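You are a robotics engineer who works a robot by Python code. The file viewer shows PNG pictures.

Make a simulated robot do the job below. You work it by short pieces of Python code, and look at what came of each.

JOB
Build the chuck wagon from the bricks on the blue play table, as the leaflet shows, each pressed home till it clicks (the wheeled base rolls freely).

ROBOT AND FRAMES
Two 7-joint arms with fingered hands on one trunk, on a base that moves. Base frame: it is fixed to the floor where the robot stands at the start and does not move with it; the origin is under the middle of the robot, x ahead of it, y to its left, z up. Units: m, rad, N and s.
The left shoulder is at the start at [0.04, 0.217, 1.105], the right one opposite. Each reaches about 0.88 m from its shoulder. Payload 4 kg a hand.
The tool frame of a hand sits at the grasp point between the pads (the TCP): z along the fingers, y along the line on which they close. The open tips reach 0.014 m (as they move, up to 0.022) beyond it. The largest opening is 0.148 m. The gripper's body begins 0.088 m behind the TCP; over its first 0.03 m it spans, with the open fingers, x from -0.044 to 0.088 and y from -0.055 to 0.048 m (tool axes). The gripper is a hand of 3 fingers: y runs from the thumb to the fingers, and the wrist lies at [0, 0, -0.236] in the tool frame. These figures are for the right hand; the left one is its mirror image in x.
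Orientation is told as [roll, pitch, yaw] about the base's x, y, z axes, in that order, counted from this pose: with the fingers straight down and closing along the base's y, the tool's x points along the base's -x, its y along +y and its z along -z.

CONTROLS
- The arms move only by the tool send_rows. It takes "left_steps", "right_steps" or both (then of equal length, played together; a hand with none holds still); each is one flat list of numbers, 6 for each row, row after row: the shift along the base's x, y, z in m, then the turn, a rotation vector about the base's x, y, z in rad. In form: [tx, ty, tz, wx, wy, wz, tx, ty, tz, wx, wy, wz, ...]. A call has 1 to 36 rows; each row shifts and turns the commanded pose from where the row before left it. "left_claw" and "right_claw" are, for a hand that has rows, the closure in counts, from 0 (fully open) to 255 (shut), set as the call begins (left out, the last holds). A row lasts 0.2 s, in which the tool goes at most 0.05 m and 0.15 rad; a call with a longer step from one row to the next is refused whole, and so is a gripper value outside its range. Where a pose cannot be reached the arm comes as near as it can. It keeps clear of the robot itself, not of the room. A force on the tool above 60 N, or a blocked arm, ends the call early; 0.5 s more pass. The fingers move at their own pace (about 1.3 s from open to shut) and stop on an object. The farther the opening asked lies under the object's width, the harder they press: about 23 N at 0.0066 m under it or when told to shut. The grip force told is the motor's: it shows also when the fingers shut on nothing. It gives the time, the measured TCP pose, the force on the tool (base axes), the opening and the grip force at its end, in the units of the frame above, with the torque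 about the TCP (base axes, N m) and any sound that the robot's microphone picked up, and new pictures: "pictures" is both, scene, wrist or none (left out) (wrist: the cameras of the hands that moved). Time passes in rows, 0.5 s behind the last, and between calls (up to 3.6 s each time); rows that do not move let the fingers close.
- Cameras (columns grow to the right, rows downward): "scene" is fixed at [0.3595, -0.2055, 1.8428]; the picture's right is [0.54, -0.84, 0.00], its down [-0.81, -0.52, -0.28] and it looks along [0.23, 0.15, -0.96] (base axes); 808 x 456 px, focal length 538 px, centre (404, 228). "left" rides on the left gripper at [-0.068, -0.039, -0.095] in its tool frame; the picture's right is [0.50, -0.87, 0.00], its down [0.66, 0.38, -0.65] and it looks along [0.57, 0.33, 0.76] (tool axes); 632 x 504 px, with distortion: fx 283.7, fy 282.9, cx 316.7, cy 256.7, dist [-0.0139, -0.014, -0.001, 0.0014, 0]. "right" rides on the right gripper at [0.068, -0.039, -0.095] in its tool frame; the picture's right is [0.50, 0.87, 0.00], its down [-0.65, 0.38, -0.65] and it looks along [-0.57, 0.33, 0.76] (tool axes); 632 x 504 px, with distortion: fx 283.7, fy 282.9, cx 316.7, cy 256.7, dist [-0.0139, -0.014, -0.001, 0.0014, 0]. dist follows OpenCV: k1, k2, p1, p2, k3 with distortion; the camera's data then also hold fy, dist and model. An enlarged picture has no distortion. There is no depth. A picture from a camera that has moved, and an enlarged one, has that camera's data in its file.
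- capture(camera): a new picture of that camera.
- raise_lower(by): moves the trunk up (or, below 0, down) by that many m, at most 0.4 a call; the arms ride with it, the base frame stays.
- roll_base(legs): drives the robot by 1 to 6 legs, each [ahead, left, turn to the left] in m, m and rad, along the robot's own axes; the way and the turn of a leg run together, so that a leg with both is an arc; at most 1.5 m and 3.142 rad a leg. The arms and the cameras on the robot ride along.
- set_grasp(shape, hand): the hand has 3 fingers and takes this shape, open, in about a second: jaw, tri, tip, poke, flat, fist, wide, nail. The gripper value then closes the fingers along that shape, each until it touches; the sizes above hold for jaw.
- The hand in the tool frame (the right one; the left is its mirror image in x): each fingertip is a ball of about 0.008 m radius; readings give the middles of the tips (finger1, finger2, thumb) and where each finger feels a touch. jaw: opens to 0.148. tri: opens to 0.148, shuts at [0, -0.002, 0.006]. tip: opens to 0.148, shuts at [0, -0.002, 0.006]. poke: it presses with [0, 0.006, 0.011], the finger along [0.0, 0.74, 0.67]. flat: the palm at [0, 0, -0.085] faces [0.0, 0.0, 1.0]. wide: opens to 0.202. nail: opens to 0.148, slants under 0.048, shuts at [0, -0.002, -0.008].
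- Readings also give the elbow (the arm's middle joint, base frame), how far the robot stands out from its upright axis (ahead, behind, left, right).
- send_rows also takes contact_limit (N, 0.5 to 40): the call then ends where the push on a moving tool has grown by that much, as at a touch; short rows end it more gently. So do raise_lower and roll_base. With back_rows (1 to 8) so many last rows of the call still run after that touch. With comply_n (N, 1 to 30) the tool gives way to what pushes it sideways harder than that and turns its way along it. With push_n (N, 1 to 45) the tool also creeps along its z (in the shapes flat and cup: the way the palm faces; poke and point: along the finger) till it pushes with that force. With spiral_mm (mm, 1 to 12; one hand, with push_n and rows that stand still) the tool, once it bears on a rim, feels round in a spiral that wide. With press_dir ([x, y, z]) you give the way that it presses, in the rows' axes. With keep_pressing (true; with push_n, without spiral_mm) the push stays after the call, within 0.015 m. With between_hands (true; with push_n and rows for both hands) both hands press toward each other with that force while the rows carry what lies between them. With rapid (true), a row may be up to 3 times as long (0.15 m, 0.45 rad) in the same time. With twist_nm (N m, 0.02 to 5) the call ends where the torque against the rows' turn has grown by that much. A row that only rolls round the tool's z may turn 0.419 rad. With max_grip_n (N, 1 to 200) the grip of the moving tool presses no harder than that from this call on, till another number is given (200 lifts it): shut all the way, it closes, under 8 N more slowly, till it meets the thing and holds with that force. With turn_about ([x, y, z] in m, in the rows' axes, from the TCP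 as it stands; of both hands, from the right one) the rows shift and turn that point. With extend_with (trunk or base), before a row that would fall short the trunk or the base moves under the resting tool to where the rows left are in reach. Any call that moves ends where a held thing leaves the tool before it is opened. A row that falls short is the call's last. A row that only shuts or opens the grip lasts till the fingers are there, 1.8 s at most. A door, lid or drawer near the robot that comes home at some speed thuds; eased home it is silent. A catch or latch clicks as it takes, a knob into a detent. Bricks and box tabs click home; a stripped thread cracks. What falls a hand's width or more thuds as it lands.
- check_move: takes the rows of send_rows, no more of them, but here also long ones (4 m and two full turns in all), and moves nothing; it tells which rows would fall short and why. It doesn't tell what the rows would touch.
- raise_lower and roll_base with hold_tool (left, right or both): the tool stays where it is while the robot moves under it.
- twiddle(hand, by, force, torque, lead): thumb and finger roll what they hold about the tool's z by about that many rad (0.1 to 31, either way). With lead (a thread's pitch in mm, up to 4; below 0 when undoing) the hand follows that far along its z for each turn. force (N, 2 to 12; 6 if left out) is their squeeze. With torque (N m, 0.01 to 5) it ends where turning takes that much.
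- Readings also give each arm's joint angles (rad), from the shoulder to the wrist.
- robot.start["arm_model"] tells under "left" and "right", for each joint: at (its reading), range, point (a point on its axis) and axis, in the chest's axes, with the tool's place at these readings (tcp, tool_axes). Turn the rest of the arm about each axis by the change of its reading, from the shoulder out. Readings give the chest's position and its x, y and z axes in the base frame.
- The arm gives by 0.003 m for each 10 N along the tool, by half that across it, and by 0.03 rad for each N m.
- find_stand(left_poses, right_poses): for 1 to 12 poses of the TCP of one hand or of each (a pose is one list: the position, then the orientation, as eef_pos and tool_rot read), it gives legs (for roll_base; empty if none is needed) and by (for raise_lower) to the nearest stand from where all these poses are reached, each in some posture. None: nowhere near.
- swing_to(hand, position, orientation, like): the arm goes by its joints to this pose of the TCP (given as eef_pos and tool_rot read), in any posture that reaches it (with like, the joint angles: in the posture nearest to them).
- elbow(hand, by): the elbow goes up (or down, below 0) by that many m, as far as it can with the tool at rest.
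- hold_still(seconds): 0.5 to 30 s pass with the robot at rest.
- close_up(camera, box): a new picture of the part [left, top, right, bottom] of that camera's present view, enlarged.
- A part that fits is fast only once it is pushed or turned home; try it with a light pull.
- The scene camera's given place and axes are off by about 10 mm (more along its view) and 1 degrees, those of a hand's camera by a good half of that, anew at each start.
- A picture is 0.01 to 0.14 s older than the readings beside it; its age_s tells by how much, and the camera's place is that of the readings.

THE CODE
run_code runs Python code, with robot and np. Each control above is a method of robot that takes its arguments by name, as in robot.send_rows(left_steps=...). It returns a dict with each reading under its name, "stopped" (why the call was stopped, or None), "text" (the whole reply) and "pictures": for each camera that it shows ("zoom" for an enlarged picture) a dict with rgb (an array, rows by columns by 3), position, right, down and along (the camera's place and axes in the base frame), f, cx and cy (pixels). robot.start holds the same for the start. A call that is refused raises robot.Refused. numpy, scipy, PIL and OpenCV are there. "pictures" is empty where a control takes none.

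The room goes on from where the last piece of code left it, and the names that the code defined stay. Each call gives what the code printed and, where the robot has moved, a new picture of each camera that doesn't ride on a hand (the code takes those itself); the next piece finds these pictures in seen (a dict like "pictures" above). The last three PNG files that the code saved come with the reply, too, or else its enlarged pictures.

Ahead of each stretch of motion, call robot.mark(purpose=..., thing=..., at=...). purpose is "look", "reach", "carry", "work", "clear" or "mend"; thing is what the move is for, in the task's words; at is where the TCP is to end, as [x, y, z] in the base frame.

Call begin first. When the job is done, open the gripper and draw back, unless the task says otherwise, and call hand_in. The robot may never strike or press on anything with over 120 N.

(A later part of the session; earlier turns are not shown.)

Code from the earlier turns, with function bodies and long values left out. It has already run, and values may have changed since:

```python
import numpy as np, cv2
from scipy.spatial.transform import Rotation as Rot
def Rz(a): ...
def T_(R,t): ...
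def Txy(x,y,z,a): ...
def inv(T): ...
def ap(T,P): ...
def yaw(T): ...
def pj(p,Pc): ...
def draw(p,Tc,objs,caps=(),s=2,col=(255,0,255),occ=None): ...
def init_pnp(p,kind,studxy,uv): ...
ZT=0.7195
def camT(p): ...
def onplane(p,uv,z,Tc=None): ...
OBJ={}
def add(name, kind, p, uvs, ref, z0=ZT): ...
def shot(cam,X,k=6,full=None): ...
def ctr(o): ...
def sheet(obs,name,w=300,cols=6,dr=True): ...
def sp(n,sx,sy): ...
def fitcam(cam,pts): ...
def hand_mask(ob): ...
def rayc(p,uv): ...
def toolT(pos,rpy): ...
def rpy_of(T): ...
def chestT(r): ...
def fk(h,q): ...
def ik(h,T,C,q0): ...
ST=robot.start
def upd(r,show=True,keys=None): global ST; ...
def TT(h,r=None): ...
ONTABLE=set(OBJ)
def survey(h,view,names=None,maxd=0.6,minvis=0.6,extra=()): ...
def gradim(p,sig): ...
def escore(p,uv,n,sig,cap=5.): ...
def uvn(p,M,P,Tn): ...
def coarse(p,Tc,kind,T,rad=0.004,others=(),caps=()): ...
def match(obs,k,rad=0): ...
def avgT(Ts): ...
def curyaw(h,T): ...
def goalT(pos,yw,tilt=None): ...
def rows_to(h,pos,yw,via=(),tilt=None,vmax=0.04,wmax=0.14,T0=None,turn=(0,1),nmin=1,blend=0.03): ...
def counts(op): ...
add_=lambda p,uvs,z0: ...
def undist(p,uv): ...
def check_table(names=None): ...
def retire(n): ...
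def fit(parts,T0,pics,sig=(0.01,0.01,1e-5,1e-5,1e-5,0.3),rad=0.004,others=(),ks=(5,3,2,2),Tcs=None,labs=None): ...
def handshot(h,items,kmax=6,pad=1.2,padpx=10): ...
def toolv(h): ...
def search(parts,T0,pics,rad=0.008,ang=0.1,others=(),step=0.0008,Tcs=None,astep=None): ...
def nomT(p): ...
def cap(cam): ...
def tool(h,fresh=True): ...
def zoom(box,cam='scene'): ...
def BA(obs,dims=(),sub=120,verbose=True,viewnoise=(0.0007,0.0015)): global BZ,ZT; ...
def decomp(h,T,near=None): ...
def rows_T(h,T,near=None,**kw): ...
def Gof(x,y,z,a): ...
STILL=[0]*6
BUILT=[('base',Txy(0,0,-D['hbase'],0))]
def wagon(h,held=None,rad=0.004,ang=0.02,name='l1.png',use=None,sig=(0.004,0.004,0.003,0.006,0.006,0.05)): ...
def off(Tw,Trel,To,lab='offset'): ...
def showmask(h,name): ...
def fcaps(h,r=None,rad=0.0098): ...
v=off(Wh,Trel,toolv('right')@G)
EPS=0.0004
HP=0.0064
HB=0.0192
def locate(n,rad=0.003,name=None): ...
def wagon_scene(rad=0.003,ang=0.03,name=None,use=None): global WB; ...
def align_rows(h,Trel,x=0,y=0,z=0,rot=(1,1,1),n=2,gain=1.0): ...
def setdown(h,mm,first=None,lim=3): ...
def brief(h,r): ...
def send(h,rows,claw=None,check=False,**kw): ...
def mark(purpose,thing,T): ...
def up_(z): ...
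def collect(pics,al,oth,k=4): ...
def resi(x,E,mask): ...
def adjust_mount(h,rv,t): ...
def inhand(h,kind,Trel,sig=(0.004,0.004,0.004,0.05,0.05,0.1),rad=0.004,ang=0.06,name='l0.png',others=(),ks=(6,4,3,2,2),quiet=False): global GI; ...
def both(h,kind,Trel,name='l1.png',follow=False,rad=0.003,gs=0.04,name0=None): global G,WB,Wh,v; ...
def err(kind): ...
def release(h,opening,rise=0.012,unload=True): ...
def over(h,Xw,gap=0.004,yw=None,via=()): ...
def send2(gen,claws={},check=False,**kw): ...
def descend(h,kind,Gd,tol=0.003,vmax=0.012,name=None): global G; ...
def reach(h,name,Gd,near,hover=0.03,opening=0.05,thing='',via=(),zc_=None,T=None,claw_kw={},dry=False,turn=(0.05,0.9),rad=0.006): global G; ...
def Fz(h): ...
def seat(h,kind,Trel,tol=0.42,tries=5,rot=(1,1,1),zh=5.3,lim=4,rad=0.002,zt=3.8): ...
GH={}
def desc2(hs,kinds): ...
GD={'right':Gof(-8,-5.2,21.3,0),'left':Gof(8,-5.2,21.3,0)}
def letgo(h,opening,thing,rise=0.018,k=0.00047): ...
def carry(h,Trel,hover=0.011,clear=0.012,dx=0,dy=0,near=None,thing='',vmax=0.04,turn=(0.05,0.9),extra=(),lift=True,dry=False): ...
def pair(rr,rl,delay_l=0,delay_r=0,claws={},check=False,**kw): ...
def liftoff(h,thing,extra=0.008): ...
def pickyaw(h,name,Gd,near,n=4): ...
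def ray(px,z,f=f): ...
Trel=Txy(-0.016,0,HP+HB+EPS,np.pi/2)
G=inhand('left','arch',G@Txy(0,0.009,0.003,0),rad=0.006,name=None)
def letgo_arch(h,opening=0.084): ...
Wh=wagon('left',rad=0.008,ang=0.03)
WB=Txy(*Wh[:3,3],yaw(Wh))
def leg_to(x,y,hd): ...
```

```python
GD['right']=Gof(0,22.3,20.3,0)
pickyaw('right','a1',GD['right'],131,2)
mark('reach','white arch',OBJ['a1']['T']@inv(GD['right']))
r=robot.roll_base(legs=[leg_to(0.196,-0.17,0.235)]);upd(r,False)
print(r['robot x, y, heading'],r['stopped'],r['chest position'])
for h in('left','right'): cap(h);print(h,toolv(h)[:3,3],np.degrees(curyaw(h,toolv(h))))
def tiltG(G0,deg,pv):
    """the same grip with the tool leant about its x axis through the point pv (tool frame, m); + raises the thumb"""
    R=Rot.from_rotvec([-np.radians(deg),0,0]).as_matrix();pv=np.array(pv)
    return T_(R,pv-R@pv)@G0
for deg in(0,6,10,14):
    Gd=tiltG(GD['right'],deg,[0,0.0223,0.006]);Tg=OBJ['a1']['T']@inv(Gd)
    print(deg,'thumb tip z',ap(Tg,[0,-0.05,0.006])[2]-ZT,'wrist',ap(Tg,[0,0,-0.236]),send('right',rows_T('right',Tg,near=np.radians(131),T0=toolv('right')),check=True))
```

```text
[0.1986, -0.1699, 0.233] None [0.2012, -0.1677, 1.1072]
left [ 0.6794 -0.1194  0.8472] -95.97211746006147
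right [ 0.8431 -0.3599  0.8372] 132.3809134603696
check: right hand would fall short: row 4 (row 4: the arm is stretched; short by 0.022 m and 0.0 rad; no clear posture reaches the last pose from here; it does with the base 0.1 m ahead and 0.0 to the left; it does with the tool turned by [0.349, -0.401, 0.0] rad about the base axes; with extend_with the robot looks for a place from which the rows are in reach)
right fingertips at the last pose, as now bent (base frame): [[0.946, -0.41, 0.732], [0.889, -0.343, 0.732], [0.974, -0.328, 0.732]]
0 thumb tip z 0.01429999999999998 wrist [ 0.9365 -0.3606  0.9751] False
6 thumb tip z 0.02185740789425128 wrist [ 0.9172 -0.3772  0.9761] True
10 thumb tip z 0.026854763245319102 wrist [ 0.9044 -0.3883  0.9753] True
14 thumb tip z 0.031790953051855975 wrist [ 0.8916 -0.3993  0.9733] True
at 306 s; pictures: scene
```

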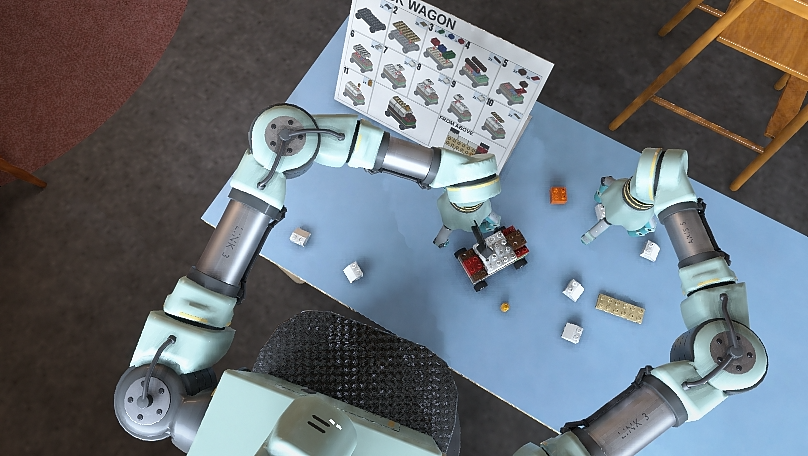

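```python
GD['right']=tiltG(Gof(0,21.2,18.2,0),10,[0,0.0212,0.006])
GS=Gof(0,10.7,31.3,180);GD['left']=GS
OBJ['s1']['T']=locate('s1',name='a.png');OBJ['a1']['T']=locate('a1')
Tr=OBJ['a1']['T']@inv(GD['right']);Hr=Tr.copy();Hr[2,3]+=0.03
Tl=OBJ['s1']['T']@inv(GS);Hl=Tl.copy();Hl[2,3]+=0.02
print(np.degrees(decomp('left',Tl,0)[1]))
rr=rows_T('right',Hr,near=np.radians(131),via=[Hr[:3,3]+[-0.015,0,0.03]],T0=toolv('right'),vmax=0.018)
rl=rows_T('left',Hl,near=0,via=[Hl[:3,3]+[0.015,-0.03,0.035]],T0=toolv('left'))
r=pair(rr,rl,claws={'left':counts(0.040)})
GH['right']=inhand('right','arch',inv(toolv('right'))@OBJ['a1']['T'],rad=0.007,name='l1.png')
GH['left']=inhand('left','slope',inv(toolv('left'))@OBJ['s1']['T'],rad=0.007,name='l0.png')
```

```text
s1 scene: moved [ 3.2  4.2 -0. ] yaw 10.9 score 0.13 0.52 0.86
a1 scene: moved [-0.1 -0.1 -0. ] yaw -49.5 score 0.2 0.19 0.84
10.936660601411335
rows 8 17 least distance 0.312
right t 311.0 pos [0.9337, -0.3615, 0.7697] rot [-0.172, -0.003, 2.275] F [-0.3, -0.1, -0.1] M [0.01, -0.01, 0.02] open 0.0843 grip 0.0
  tips [[44.0, 25.1, 5.9], [-44.3, 24.9, 6.5], [0.2, -50.0, 5.4]] q [1.408, 0.581, -1.6, 0.735, -1.932, 1.45, -0.747]  []
left t 311.0 pos [0.483, 0.2468, 0.7707] rot [-0.005, 0.001, 0.191] F [0.4, 0.0, 0.3] M [0.02, 0.0, -0.01] open 0.0404 grip 0.1
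  tips [[-24.1, 13.9, 6.3], [24.4, 13.5, 6.1], [0.2, -27.7, 6.2]] q [1.595, 1.171, -1.972, 2.152, -2.208, 1.48, -1.028]  []
in hand: pos mm [ 1.2 26.2 46.6] tilt deg [-0.05 -9.68] yaw -0.48 448 0.26 0.93
in hand: pos mm [ 2.3 10.4 50.4] tilt deg [ 0.23 -0.24] yaw -179.39 152 0.37 0.87
at 311 s; pictures: scene, a.png, l1.png, l0.png
```

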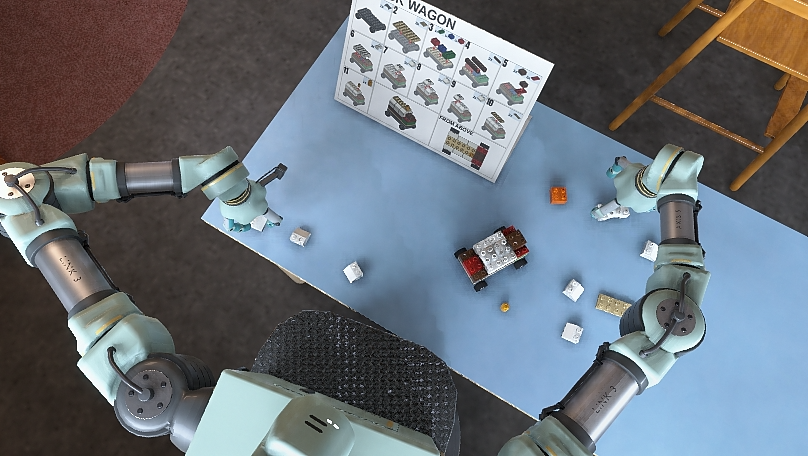

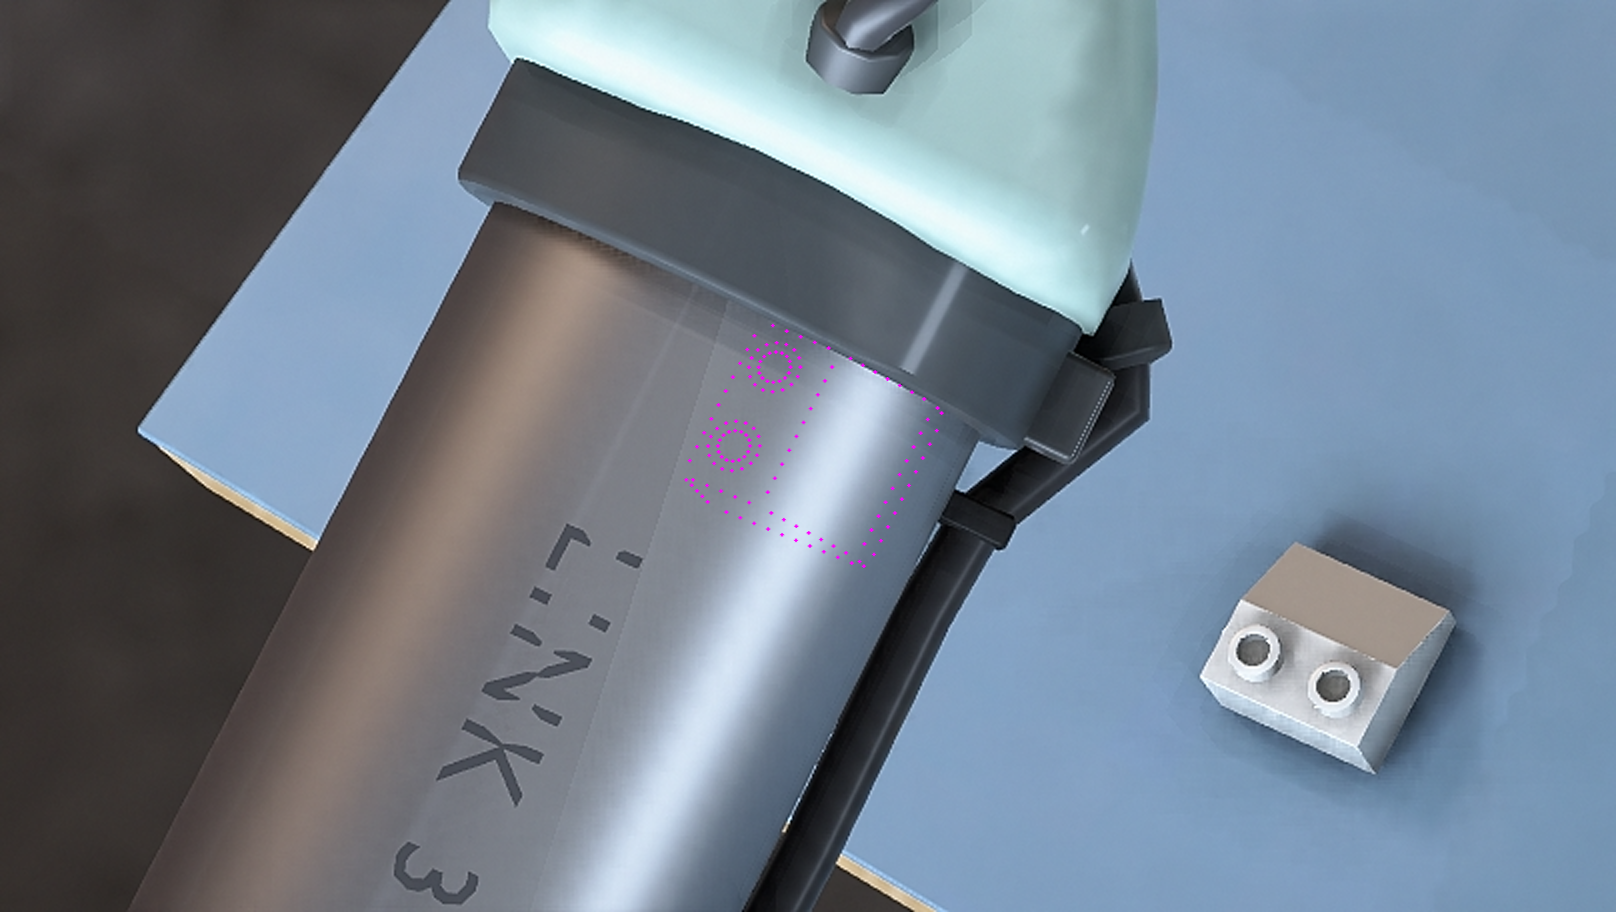

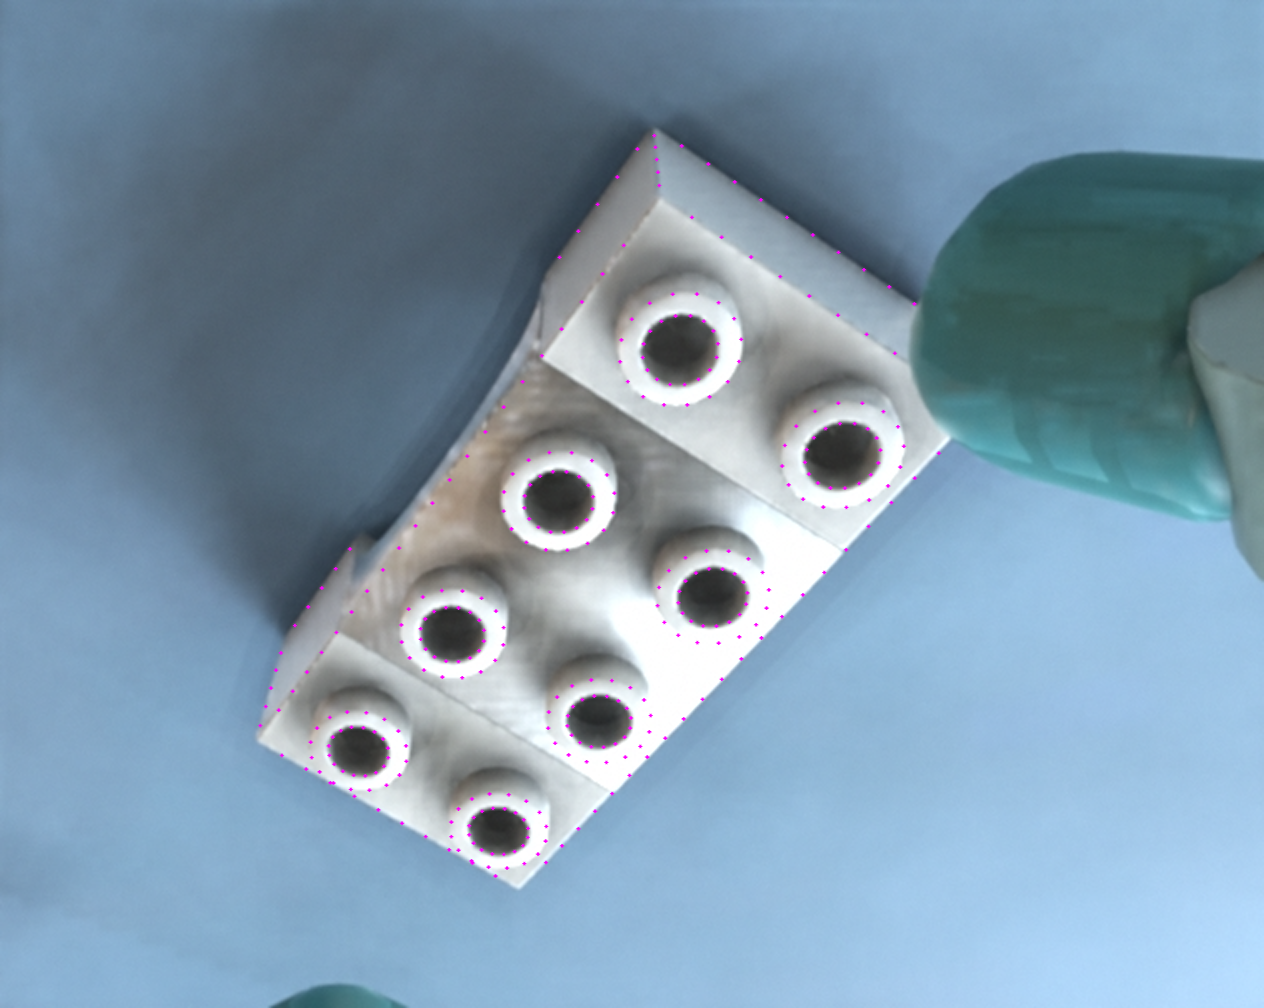

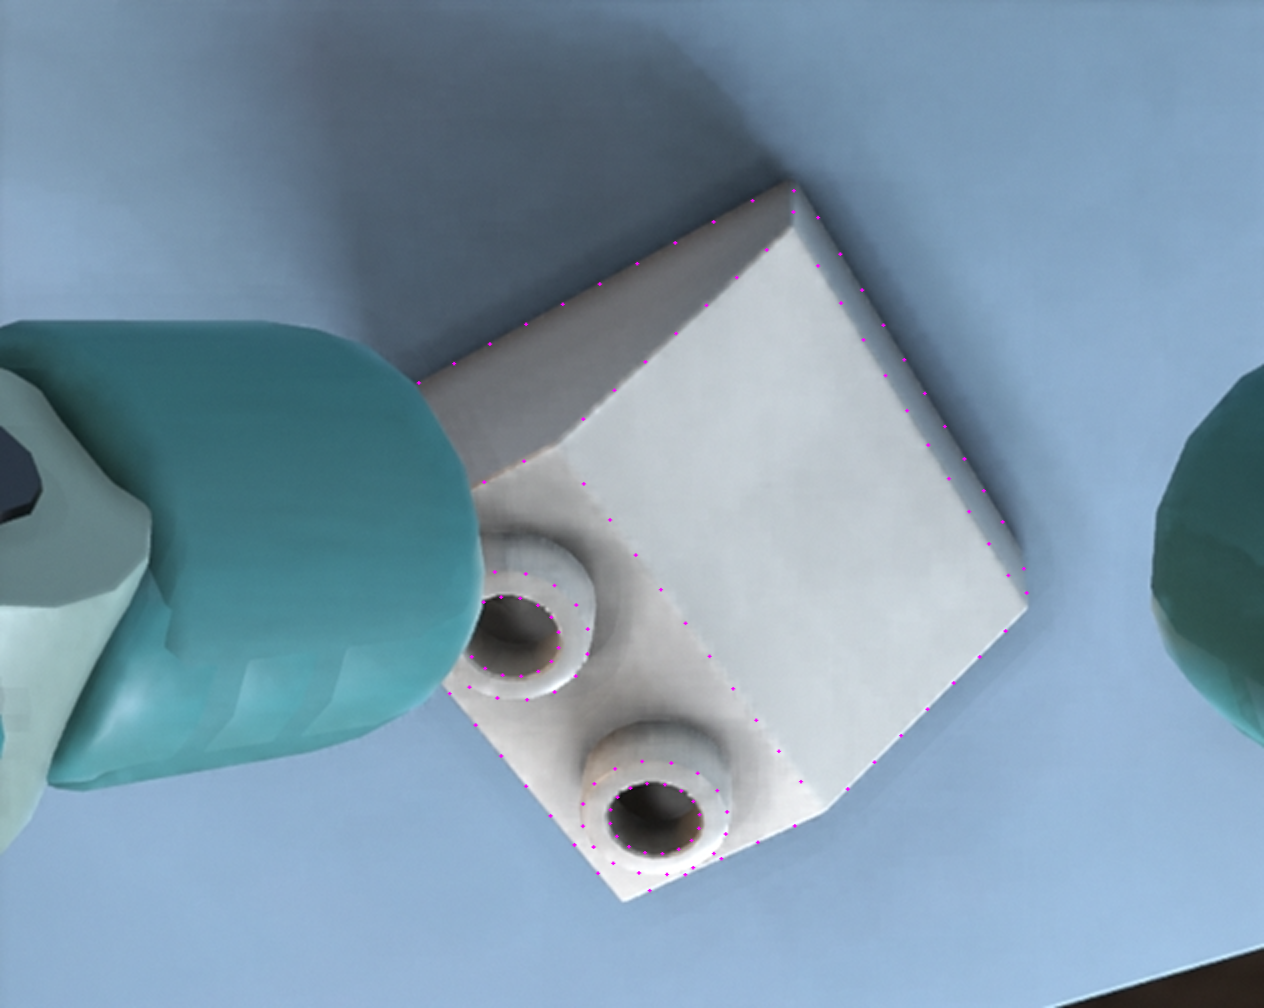

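```python
desc2(['left','right'],{'left':'slope','right':'arch'})
```

```text
left t 312.1 pos [0.482, 0.2447, 0.7505] rot [0.003, 0.003, 0.181] F [-0.2, 0.0, -0.1] M [-0.01, 0.04, 0.01] open 0.0404 grip 0.1
  tips [[-24.1, 13.9, 6.3], [24.4, 13.5, 6.1], [0.2, -27.7, 6.2]] q [1.55, 1.154, -1.983, 2.136, -2.238, 1.445, -1.009]  []
right t 312.1 pos [0.9364, -0.3614, 0.7418] rot [-0.178, 0.0, 2.282] F [-0.2, 0.1, 0.8] M [-0.03, -0.02, -0.02] open 0.0843 grip 0.0
  tips [[44.0, 25.1, 5.9], [-44.3, 24.9, 6.5], [0.2, -50.0, 5.4]] q [1.356, 0.543, -1.581, 0.648, -1.911, 1.396, -0.789]  []
in hand: pos mm [ 0.4 10.3 31.9] tilt deg [0.46 0.33] yaw -179.95 163 0.37 0.88
in hand: pos mm [ 0.2 24.2 18.3] tilt deg [  0.07 -10.08] yaw 0.01 449 0.33 0.92
at 312 s; pictures: scene, l0.png, l1.png
```

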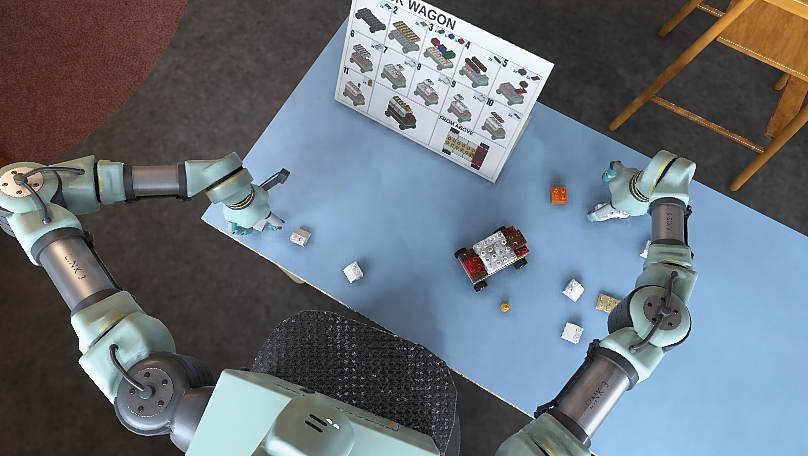

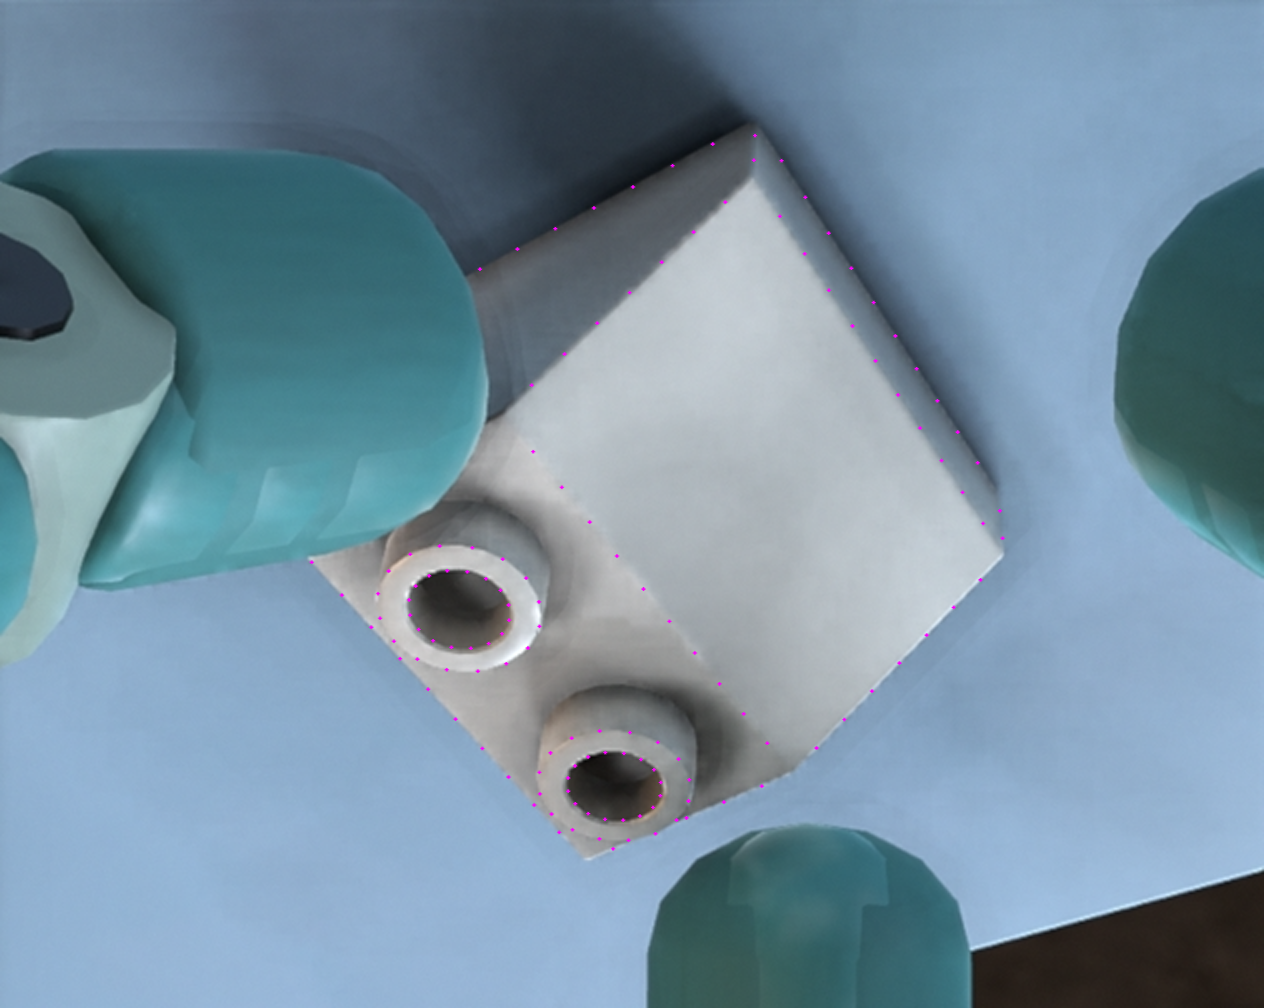

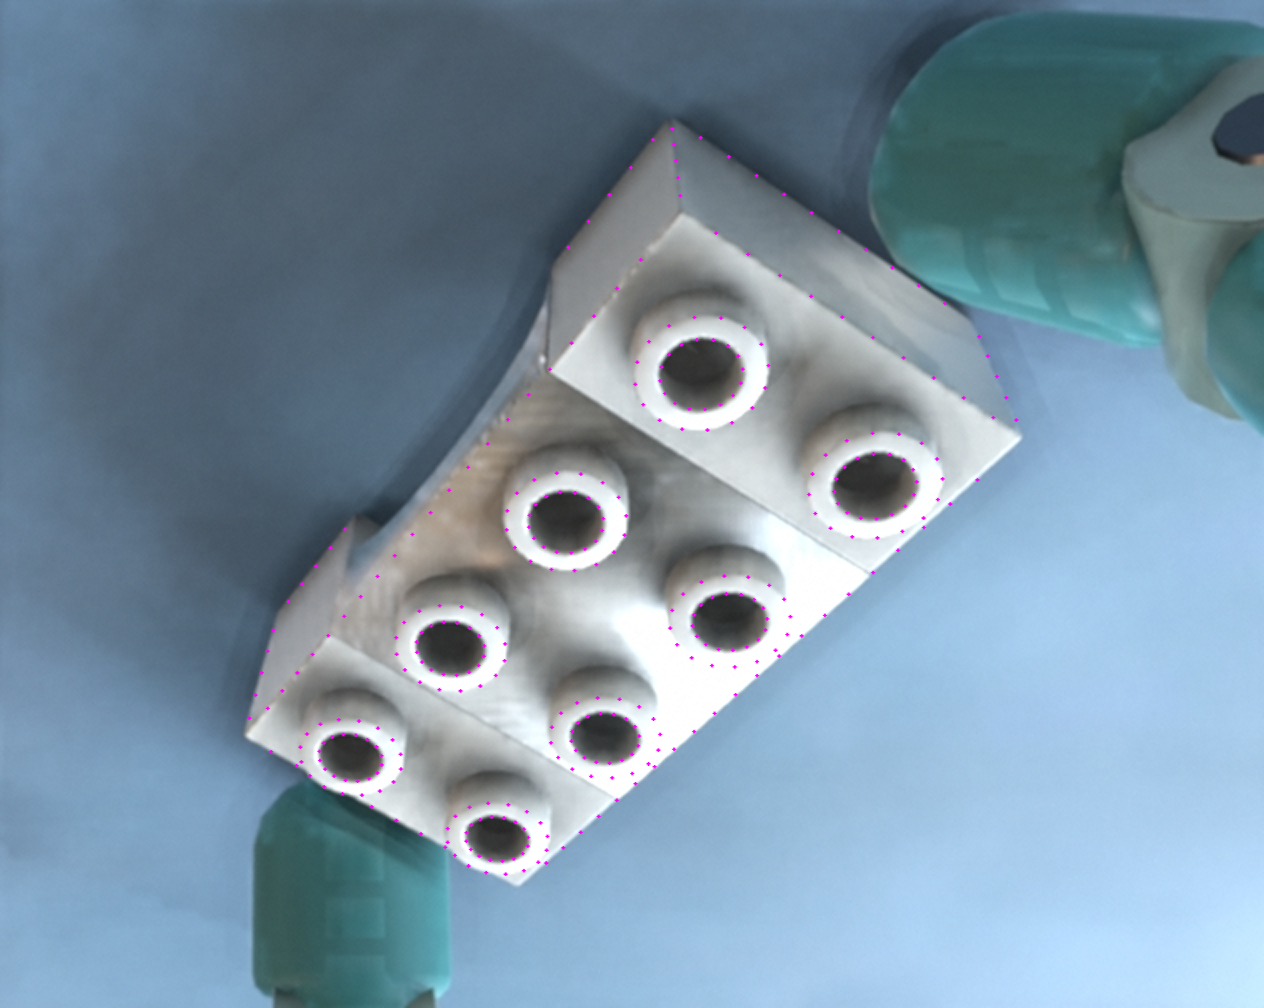

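```python
Z=np.zeros((3,6))
r=pair(Z,Z,claws={'right':counts(0.060),'left':counts(0.016)},max_grip_n=5)
GH['right']=inhand('right','arch',GH['right']@Txy(0,0.002,0,0),rad=0.003,name='l1.png')
GH['left']=inhand('left','slope',GH['left'],rad=0.004,name='l0.png')
```

```text
rows 3 3 least distance 0.758
right t 317.7 pos [0.9364, -0.3615, 0.7415] rot [-0.177, -0.001, 2.281] F [1.2, 0.4, -0.6] M [-0.02, 0.02, 0.02] open 0.0654 grip 5.8
  tips [[37.3, 19.0, 6.0], [-38.1, 18.9, 5.4], [-0.6, -37.6, 4.1]] q [1.356, 0.543, -1.581, 0.648, -1.911, 1.396, -0.787]  ['right_touch: [[0.0321, 0.0192, 0.0058], [-0.0324, 0.019, 0.0066], -]']
left t 317.7 pos [0.4818, 0.2449, 0.7506] rot [0.006, 0.007, 0.183] F [-0.2, -0.3, 0.3] M [0.0, 0.02, 0.0] open 0.0249 grip 5.2
  tips [[-19.1, 7.1, 5.3], [19.6, 8.3, 5.9], [-0.3, -14.1, 4.0]] q [1.55, 1.155, -1.983, 2.136, -2.238, 1.447, -1.009]  ['left_touch: [[-0.016, 0.0089, 0.0141], [0.016, 0.0112, 0.0139], -]']
in hand: pos mm [-0.2 20.1 17.7] tilt deg [ 0.1  -8.41] yaw -0.45 435 0.29 0.93
in hand: pos mm [ 0.2  5.9 31.8] tilt deg [1.03 0.34] yaw -177.85 108 0.33 0.81
at 320 s; pictures: scene, l1.png, l0.png
```

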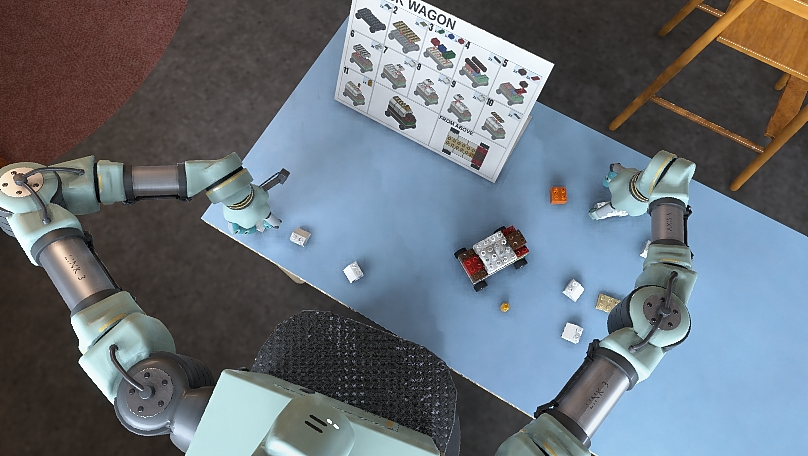

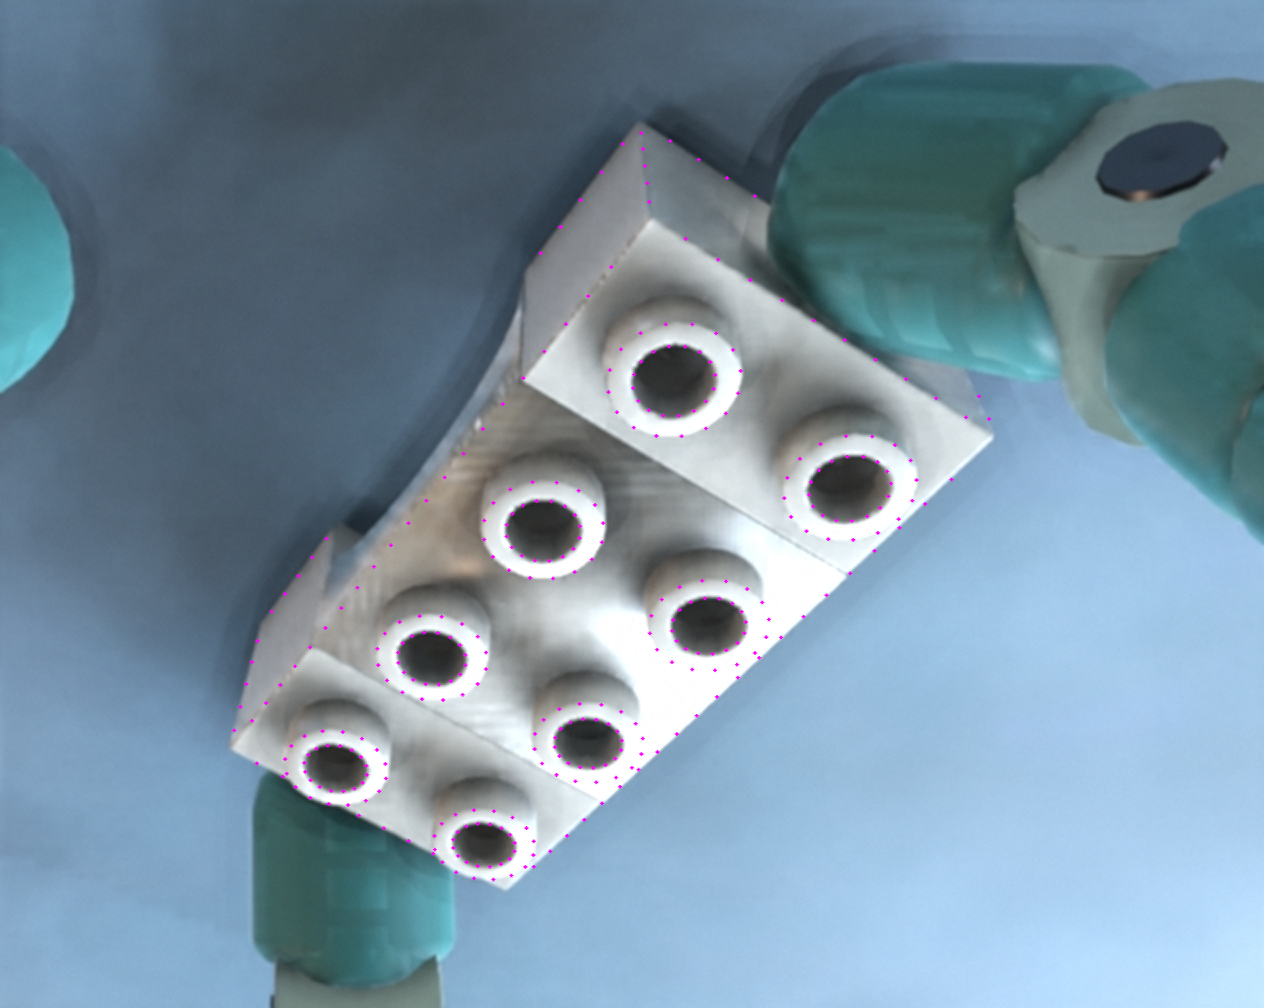

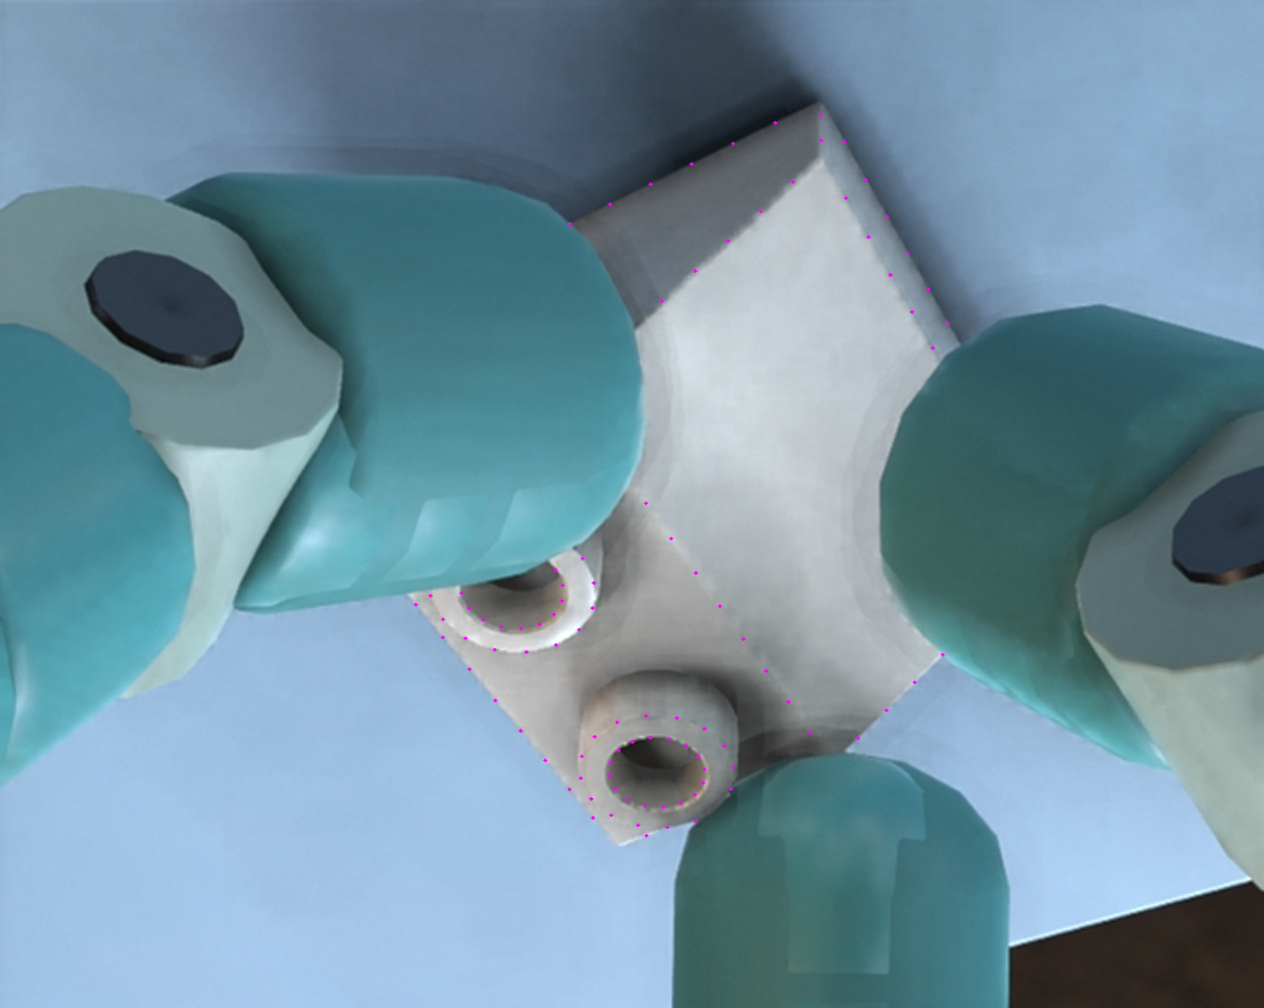

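```python
wagon_scene(rad=0.004)
cap('right');G=GH['right']
Trel=Txy(-0.048,0,HP+HB+EPS,np.pi/2)
r=carry('right',Trel,hover=0.013,dx=-0.0045,near=np.radians(243),clear=0.010,thing='white arch',extra=[np.r_[ap(WB,[-0.075,-0.08,0])[:2],0.84]])
both('right','arch',Trel,rad=0.004)
```

```text
wagon(scene) [ 0.6826 -0.2089  0.7505] -27.91 moved [-0.4 -2.3 -0.2] score 0.67 0.23 0.96
goal (array([ 0.6211, -0.1759,  0.81  ]), np.float64(4.2171281239844705), array([0.0715, 0.1287, 0.0001])) 20
right t 329.0 pos [0.6227, -0.1754, 0.811] rot [-0.147, 0.002, -2.066] F [1.3, 0.4, -0.4] M [-0.03, -0.01, -0.01] open 0.0654 grip 4.8
  tips [[37.3, 19.0, 6.0], [-38.1, 18.9, 5.4], [-0.6, -37.6, 4.1]] q [1.569, 0.588, -1.785, 1.99, -1.991, 1.541, -1.484]  ['right_touch: [[0.0322, 0.0187, 0.0064], [-0.0325, 0.0187, 0.006], -]']
in hand: pos mm [-0.2 19.8 17.8] tilt deg [ 0.04 -8.42] yaw -0.5 457 0.25 0.88
wagon moved (own axes) mm [0.465  0.9472 1.6676] rot deg [-0.1315  0.2189  0.063 ] {'n': 903, 'med': 0.31, 'inl': 0.9, 'sd': array([0.0511, 0.0781, 0.0604, 1.0631, 1.1786, 0.8448])}
offset mm [-0.9   4.25 11.33] deg [-0.24 -0.17 -0.04]
at 330 s; pictures: scene, l1.png
```

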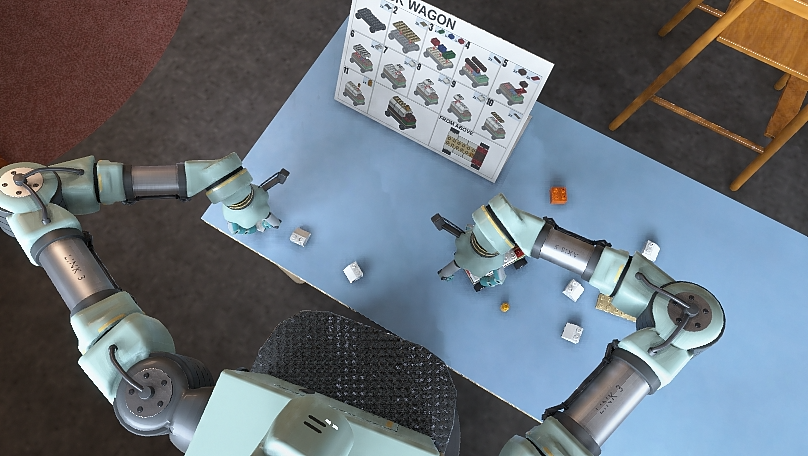

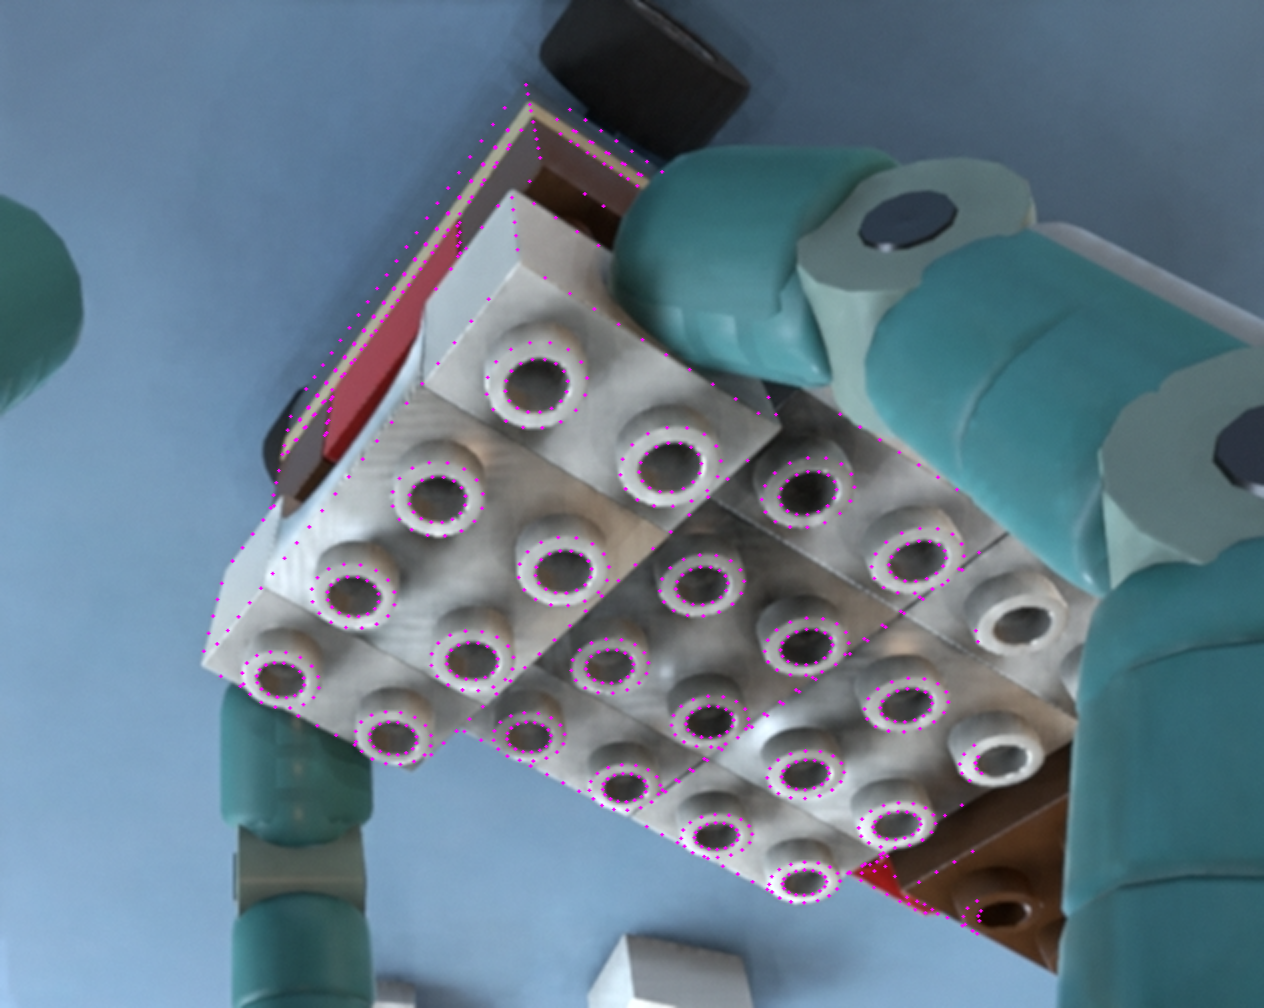

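```python
r=send('right',align_rows('right',Trel,0.1,0.4,5.6,n=3))
both('right','arch',Trel,rad=0.002,name=None)
for i in range(2):
    if err('arch')>0.45:
        r=send('right',align_rows('right',Trel,0.1,0.1,min(max(v[2]-0.5,4.9),5.4),rot=(0,0,0.8),n=1,gain=0.8));both('right','arch',Trel,rad=0.002,name=None)
if err('arch')<=0.5:
    r=send('right',align_rows('right',Trel,0.1,0.1,1.8,rot=(0,0,0),n=3,gain=0.4),contact_limit=5)
both('right','arch',Trel,rad=0.002)
```

```text
right t 333.5 pos [0.6264, -0.1767, 0.8029] rot [-0.147, 0.002, -2.066] F [0.5, 0.6, 1.0] M [0.0, -0.01, -0.01] open 0.0654 grip 4.4
  tips [[37.3, 19.0, 6.0], [-38.1, 18.9, 5.4], [-0.6, -37.6, 4.1]] q [1.559, 0.59, -1.791, 1.972, -1.995, 1.532, -1.496]  ['right_touch: [[0.032, 0.0188, 0.0059], [-0.0318, 0.0192, 0.0057], -]']
in hand: pos mm [-0.2 19.8 17.8] tilt deg [ 0.03 -8.42] yaw -0.52 457 0.25 0.89
wagon moved (own axes) mm [-0.3465 -0.4435 -0.9035] rot deg [-0.1502  0.1482  0.014 ] {'n': 936, 'med': 0.32, 'inl': 0.91, 'sd': array([0.0495, 0.0749, 0.0546, 1.0443, 1.1278, 0.8255])}
offset mm [0.21 0.68 5.1 ] deg [-0.22 -0.21 -0.03]
right t 335.9 pos [0.6265, -0.1766, 0.8028] rot [-0.147, 0.002, -2.066] F [0.0, -0.5, -1.1] M [-0.01, 0.02, 0.01] open 0.0654 grip 4.6
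  tips [[37.3, 19.0, 6.0], [-38.1, 18.9, 5.4], [-0.6, -37.6, 4.1]] q [1.559, 0.59, -1.792, 1.972, -1.995, 1.532, -1.496]  ['right_touch: [[0.0314, 0.0189, 0.0058], [-0.0319, 0.0189, 0.0063], -]']
in hand: pos mm [-0.2 19.8 17.8] tilt deg [ 0.02 -8.39] yaw -0.53 460 0.24 0.88
wagon moved (own axes) mm [-0.0444  0.1076 -0.0319] rot deg [-0.1268  0.1376  0.0073] {'n': 942, 'med': 0.32, 'inl': 0.9, 'sd': array([0.0494, 0.0746, 0.0545, 1.0532, 1.1311, 0.8159])}
offset mm [0.2  0.67 5.11] deg [-0.19 -0.2  -0.03]
right t 338.5 pos [0.6265, -0.1766, 0.8028] rot [-0.147, 0.002, -2.066] F [-0.1, 0.7, 0.2] M [-0.02, 0.03, -0.02] open 0.0654 grip 5.4
  tips [[37.3, 19.0, 6.0], [-38.1, 18.9, 5.4], [-0.6, -37.6, 4.1]] q [1.559, 0.59, -1.792, 1.972, -1.995, 1.532, -1.496]  ['right_touch: [[0.0321, 0.0183, 0.0063], [-0.0325, 0.0193, 0.0059], -]']
in hand: pos mm [-0.2 19.8 17.8] tilt deg [ 0.01 -8.37] yaw -0.53 460 0.25 0.87
wagon moved (own axes) mm [-0.3947  0.1668  0.0913] rot deg [-0.1244  0.1404  0.0063] {'n': 945, 'med': 0.29, 'inl': 0.91, 'sd': array([0.0481, 0.0732, 0.0539, 1.0242, 1.0963, 0.8132])}
offset mm [ 0.01 -0.02  4.99] deg [-0.17 -0.21 -0.04]
right t 341.4 pos [0.626, -0.1776, 0.8004] rot [-0.145, 0.002, -2.066] F [-0.2, 0.2, 3.0] M [-0.03, 0.0, -0.01] open 0.0654 grip 4.8
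  tips [[37.3, 19.0, 6.0], [-38.1, 18.9, 5.4], [-0.6, -37.6, 4.1]] q [1.555, 0.59, -1.794, 1.969, -1.998, 1.529, -1.497]  ['right_touch: [[0.032, 0.0189, 0.0055], [-0.0317, 0.0194, 0.0058], -]']
in hand: pos mm [-0.1 19.3 17.2] tilt deg [ 0.24 -7.83] yaw -0.48 460 0.26 0.88
wagon moved (own axes) mm [ 0.2658 -0.6814 -0.1838] rot deg [-0.1173  0.0962 -0.0289] {'n': 939, 'med': 0.31, 'inl': 0.91, 'sd': array([0.0484, 0.0745, 0.0533, 1.0371, 1.1112, 0.8248])}
offset mm [0.11 0.11 3.52] deg [ 0.34 -0.03  0.  ]
at 343 s; pictures: scene, l1.png
```

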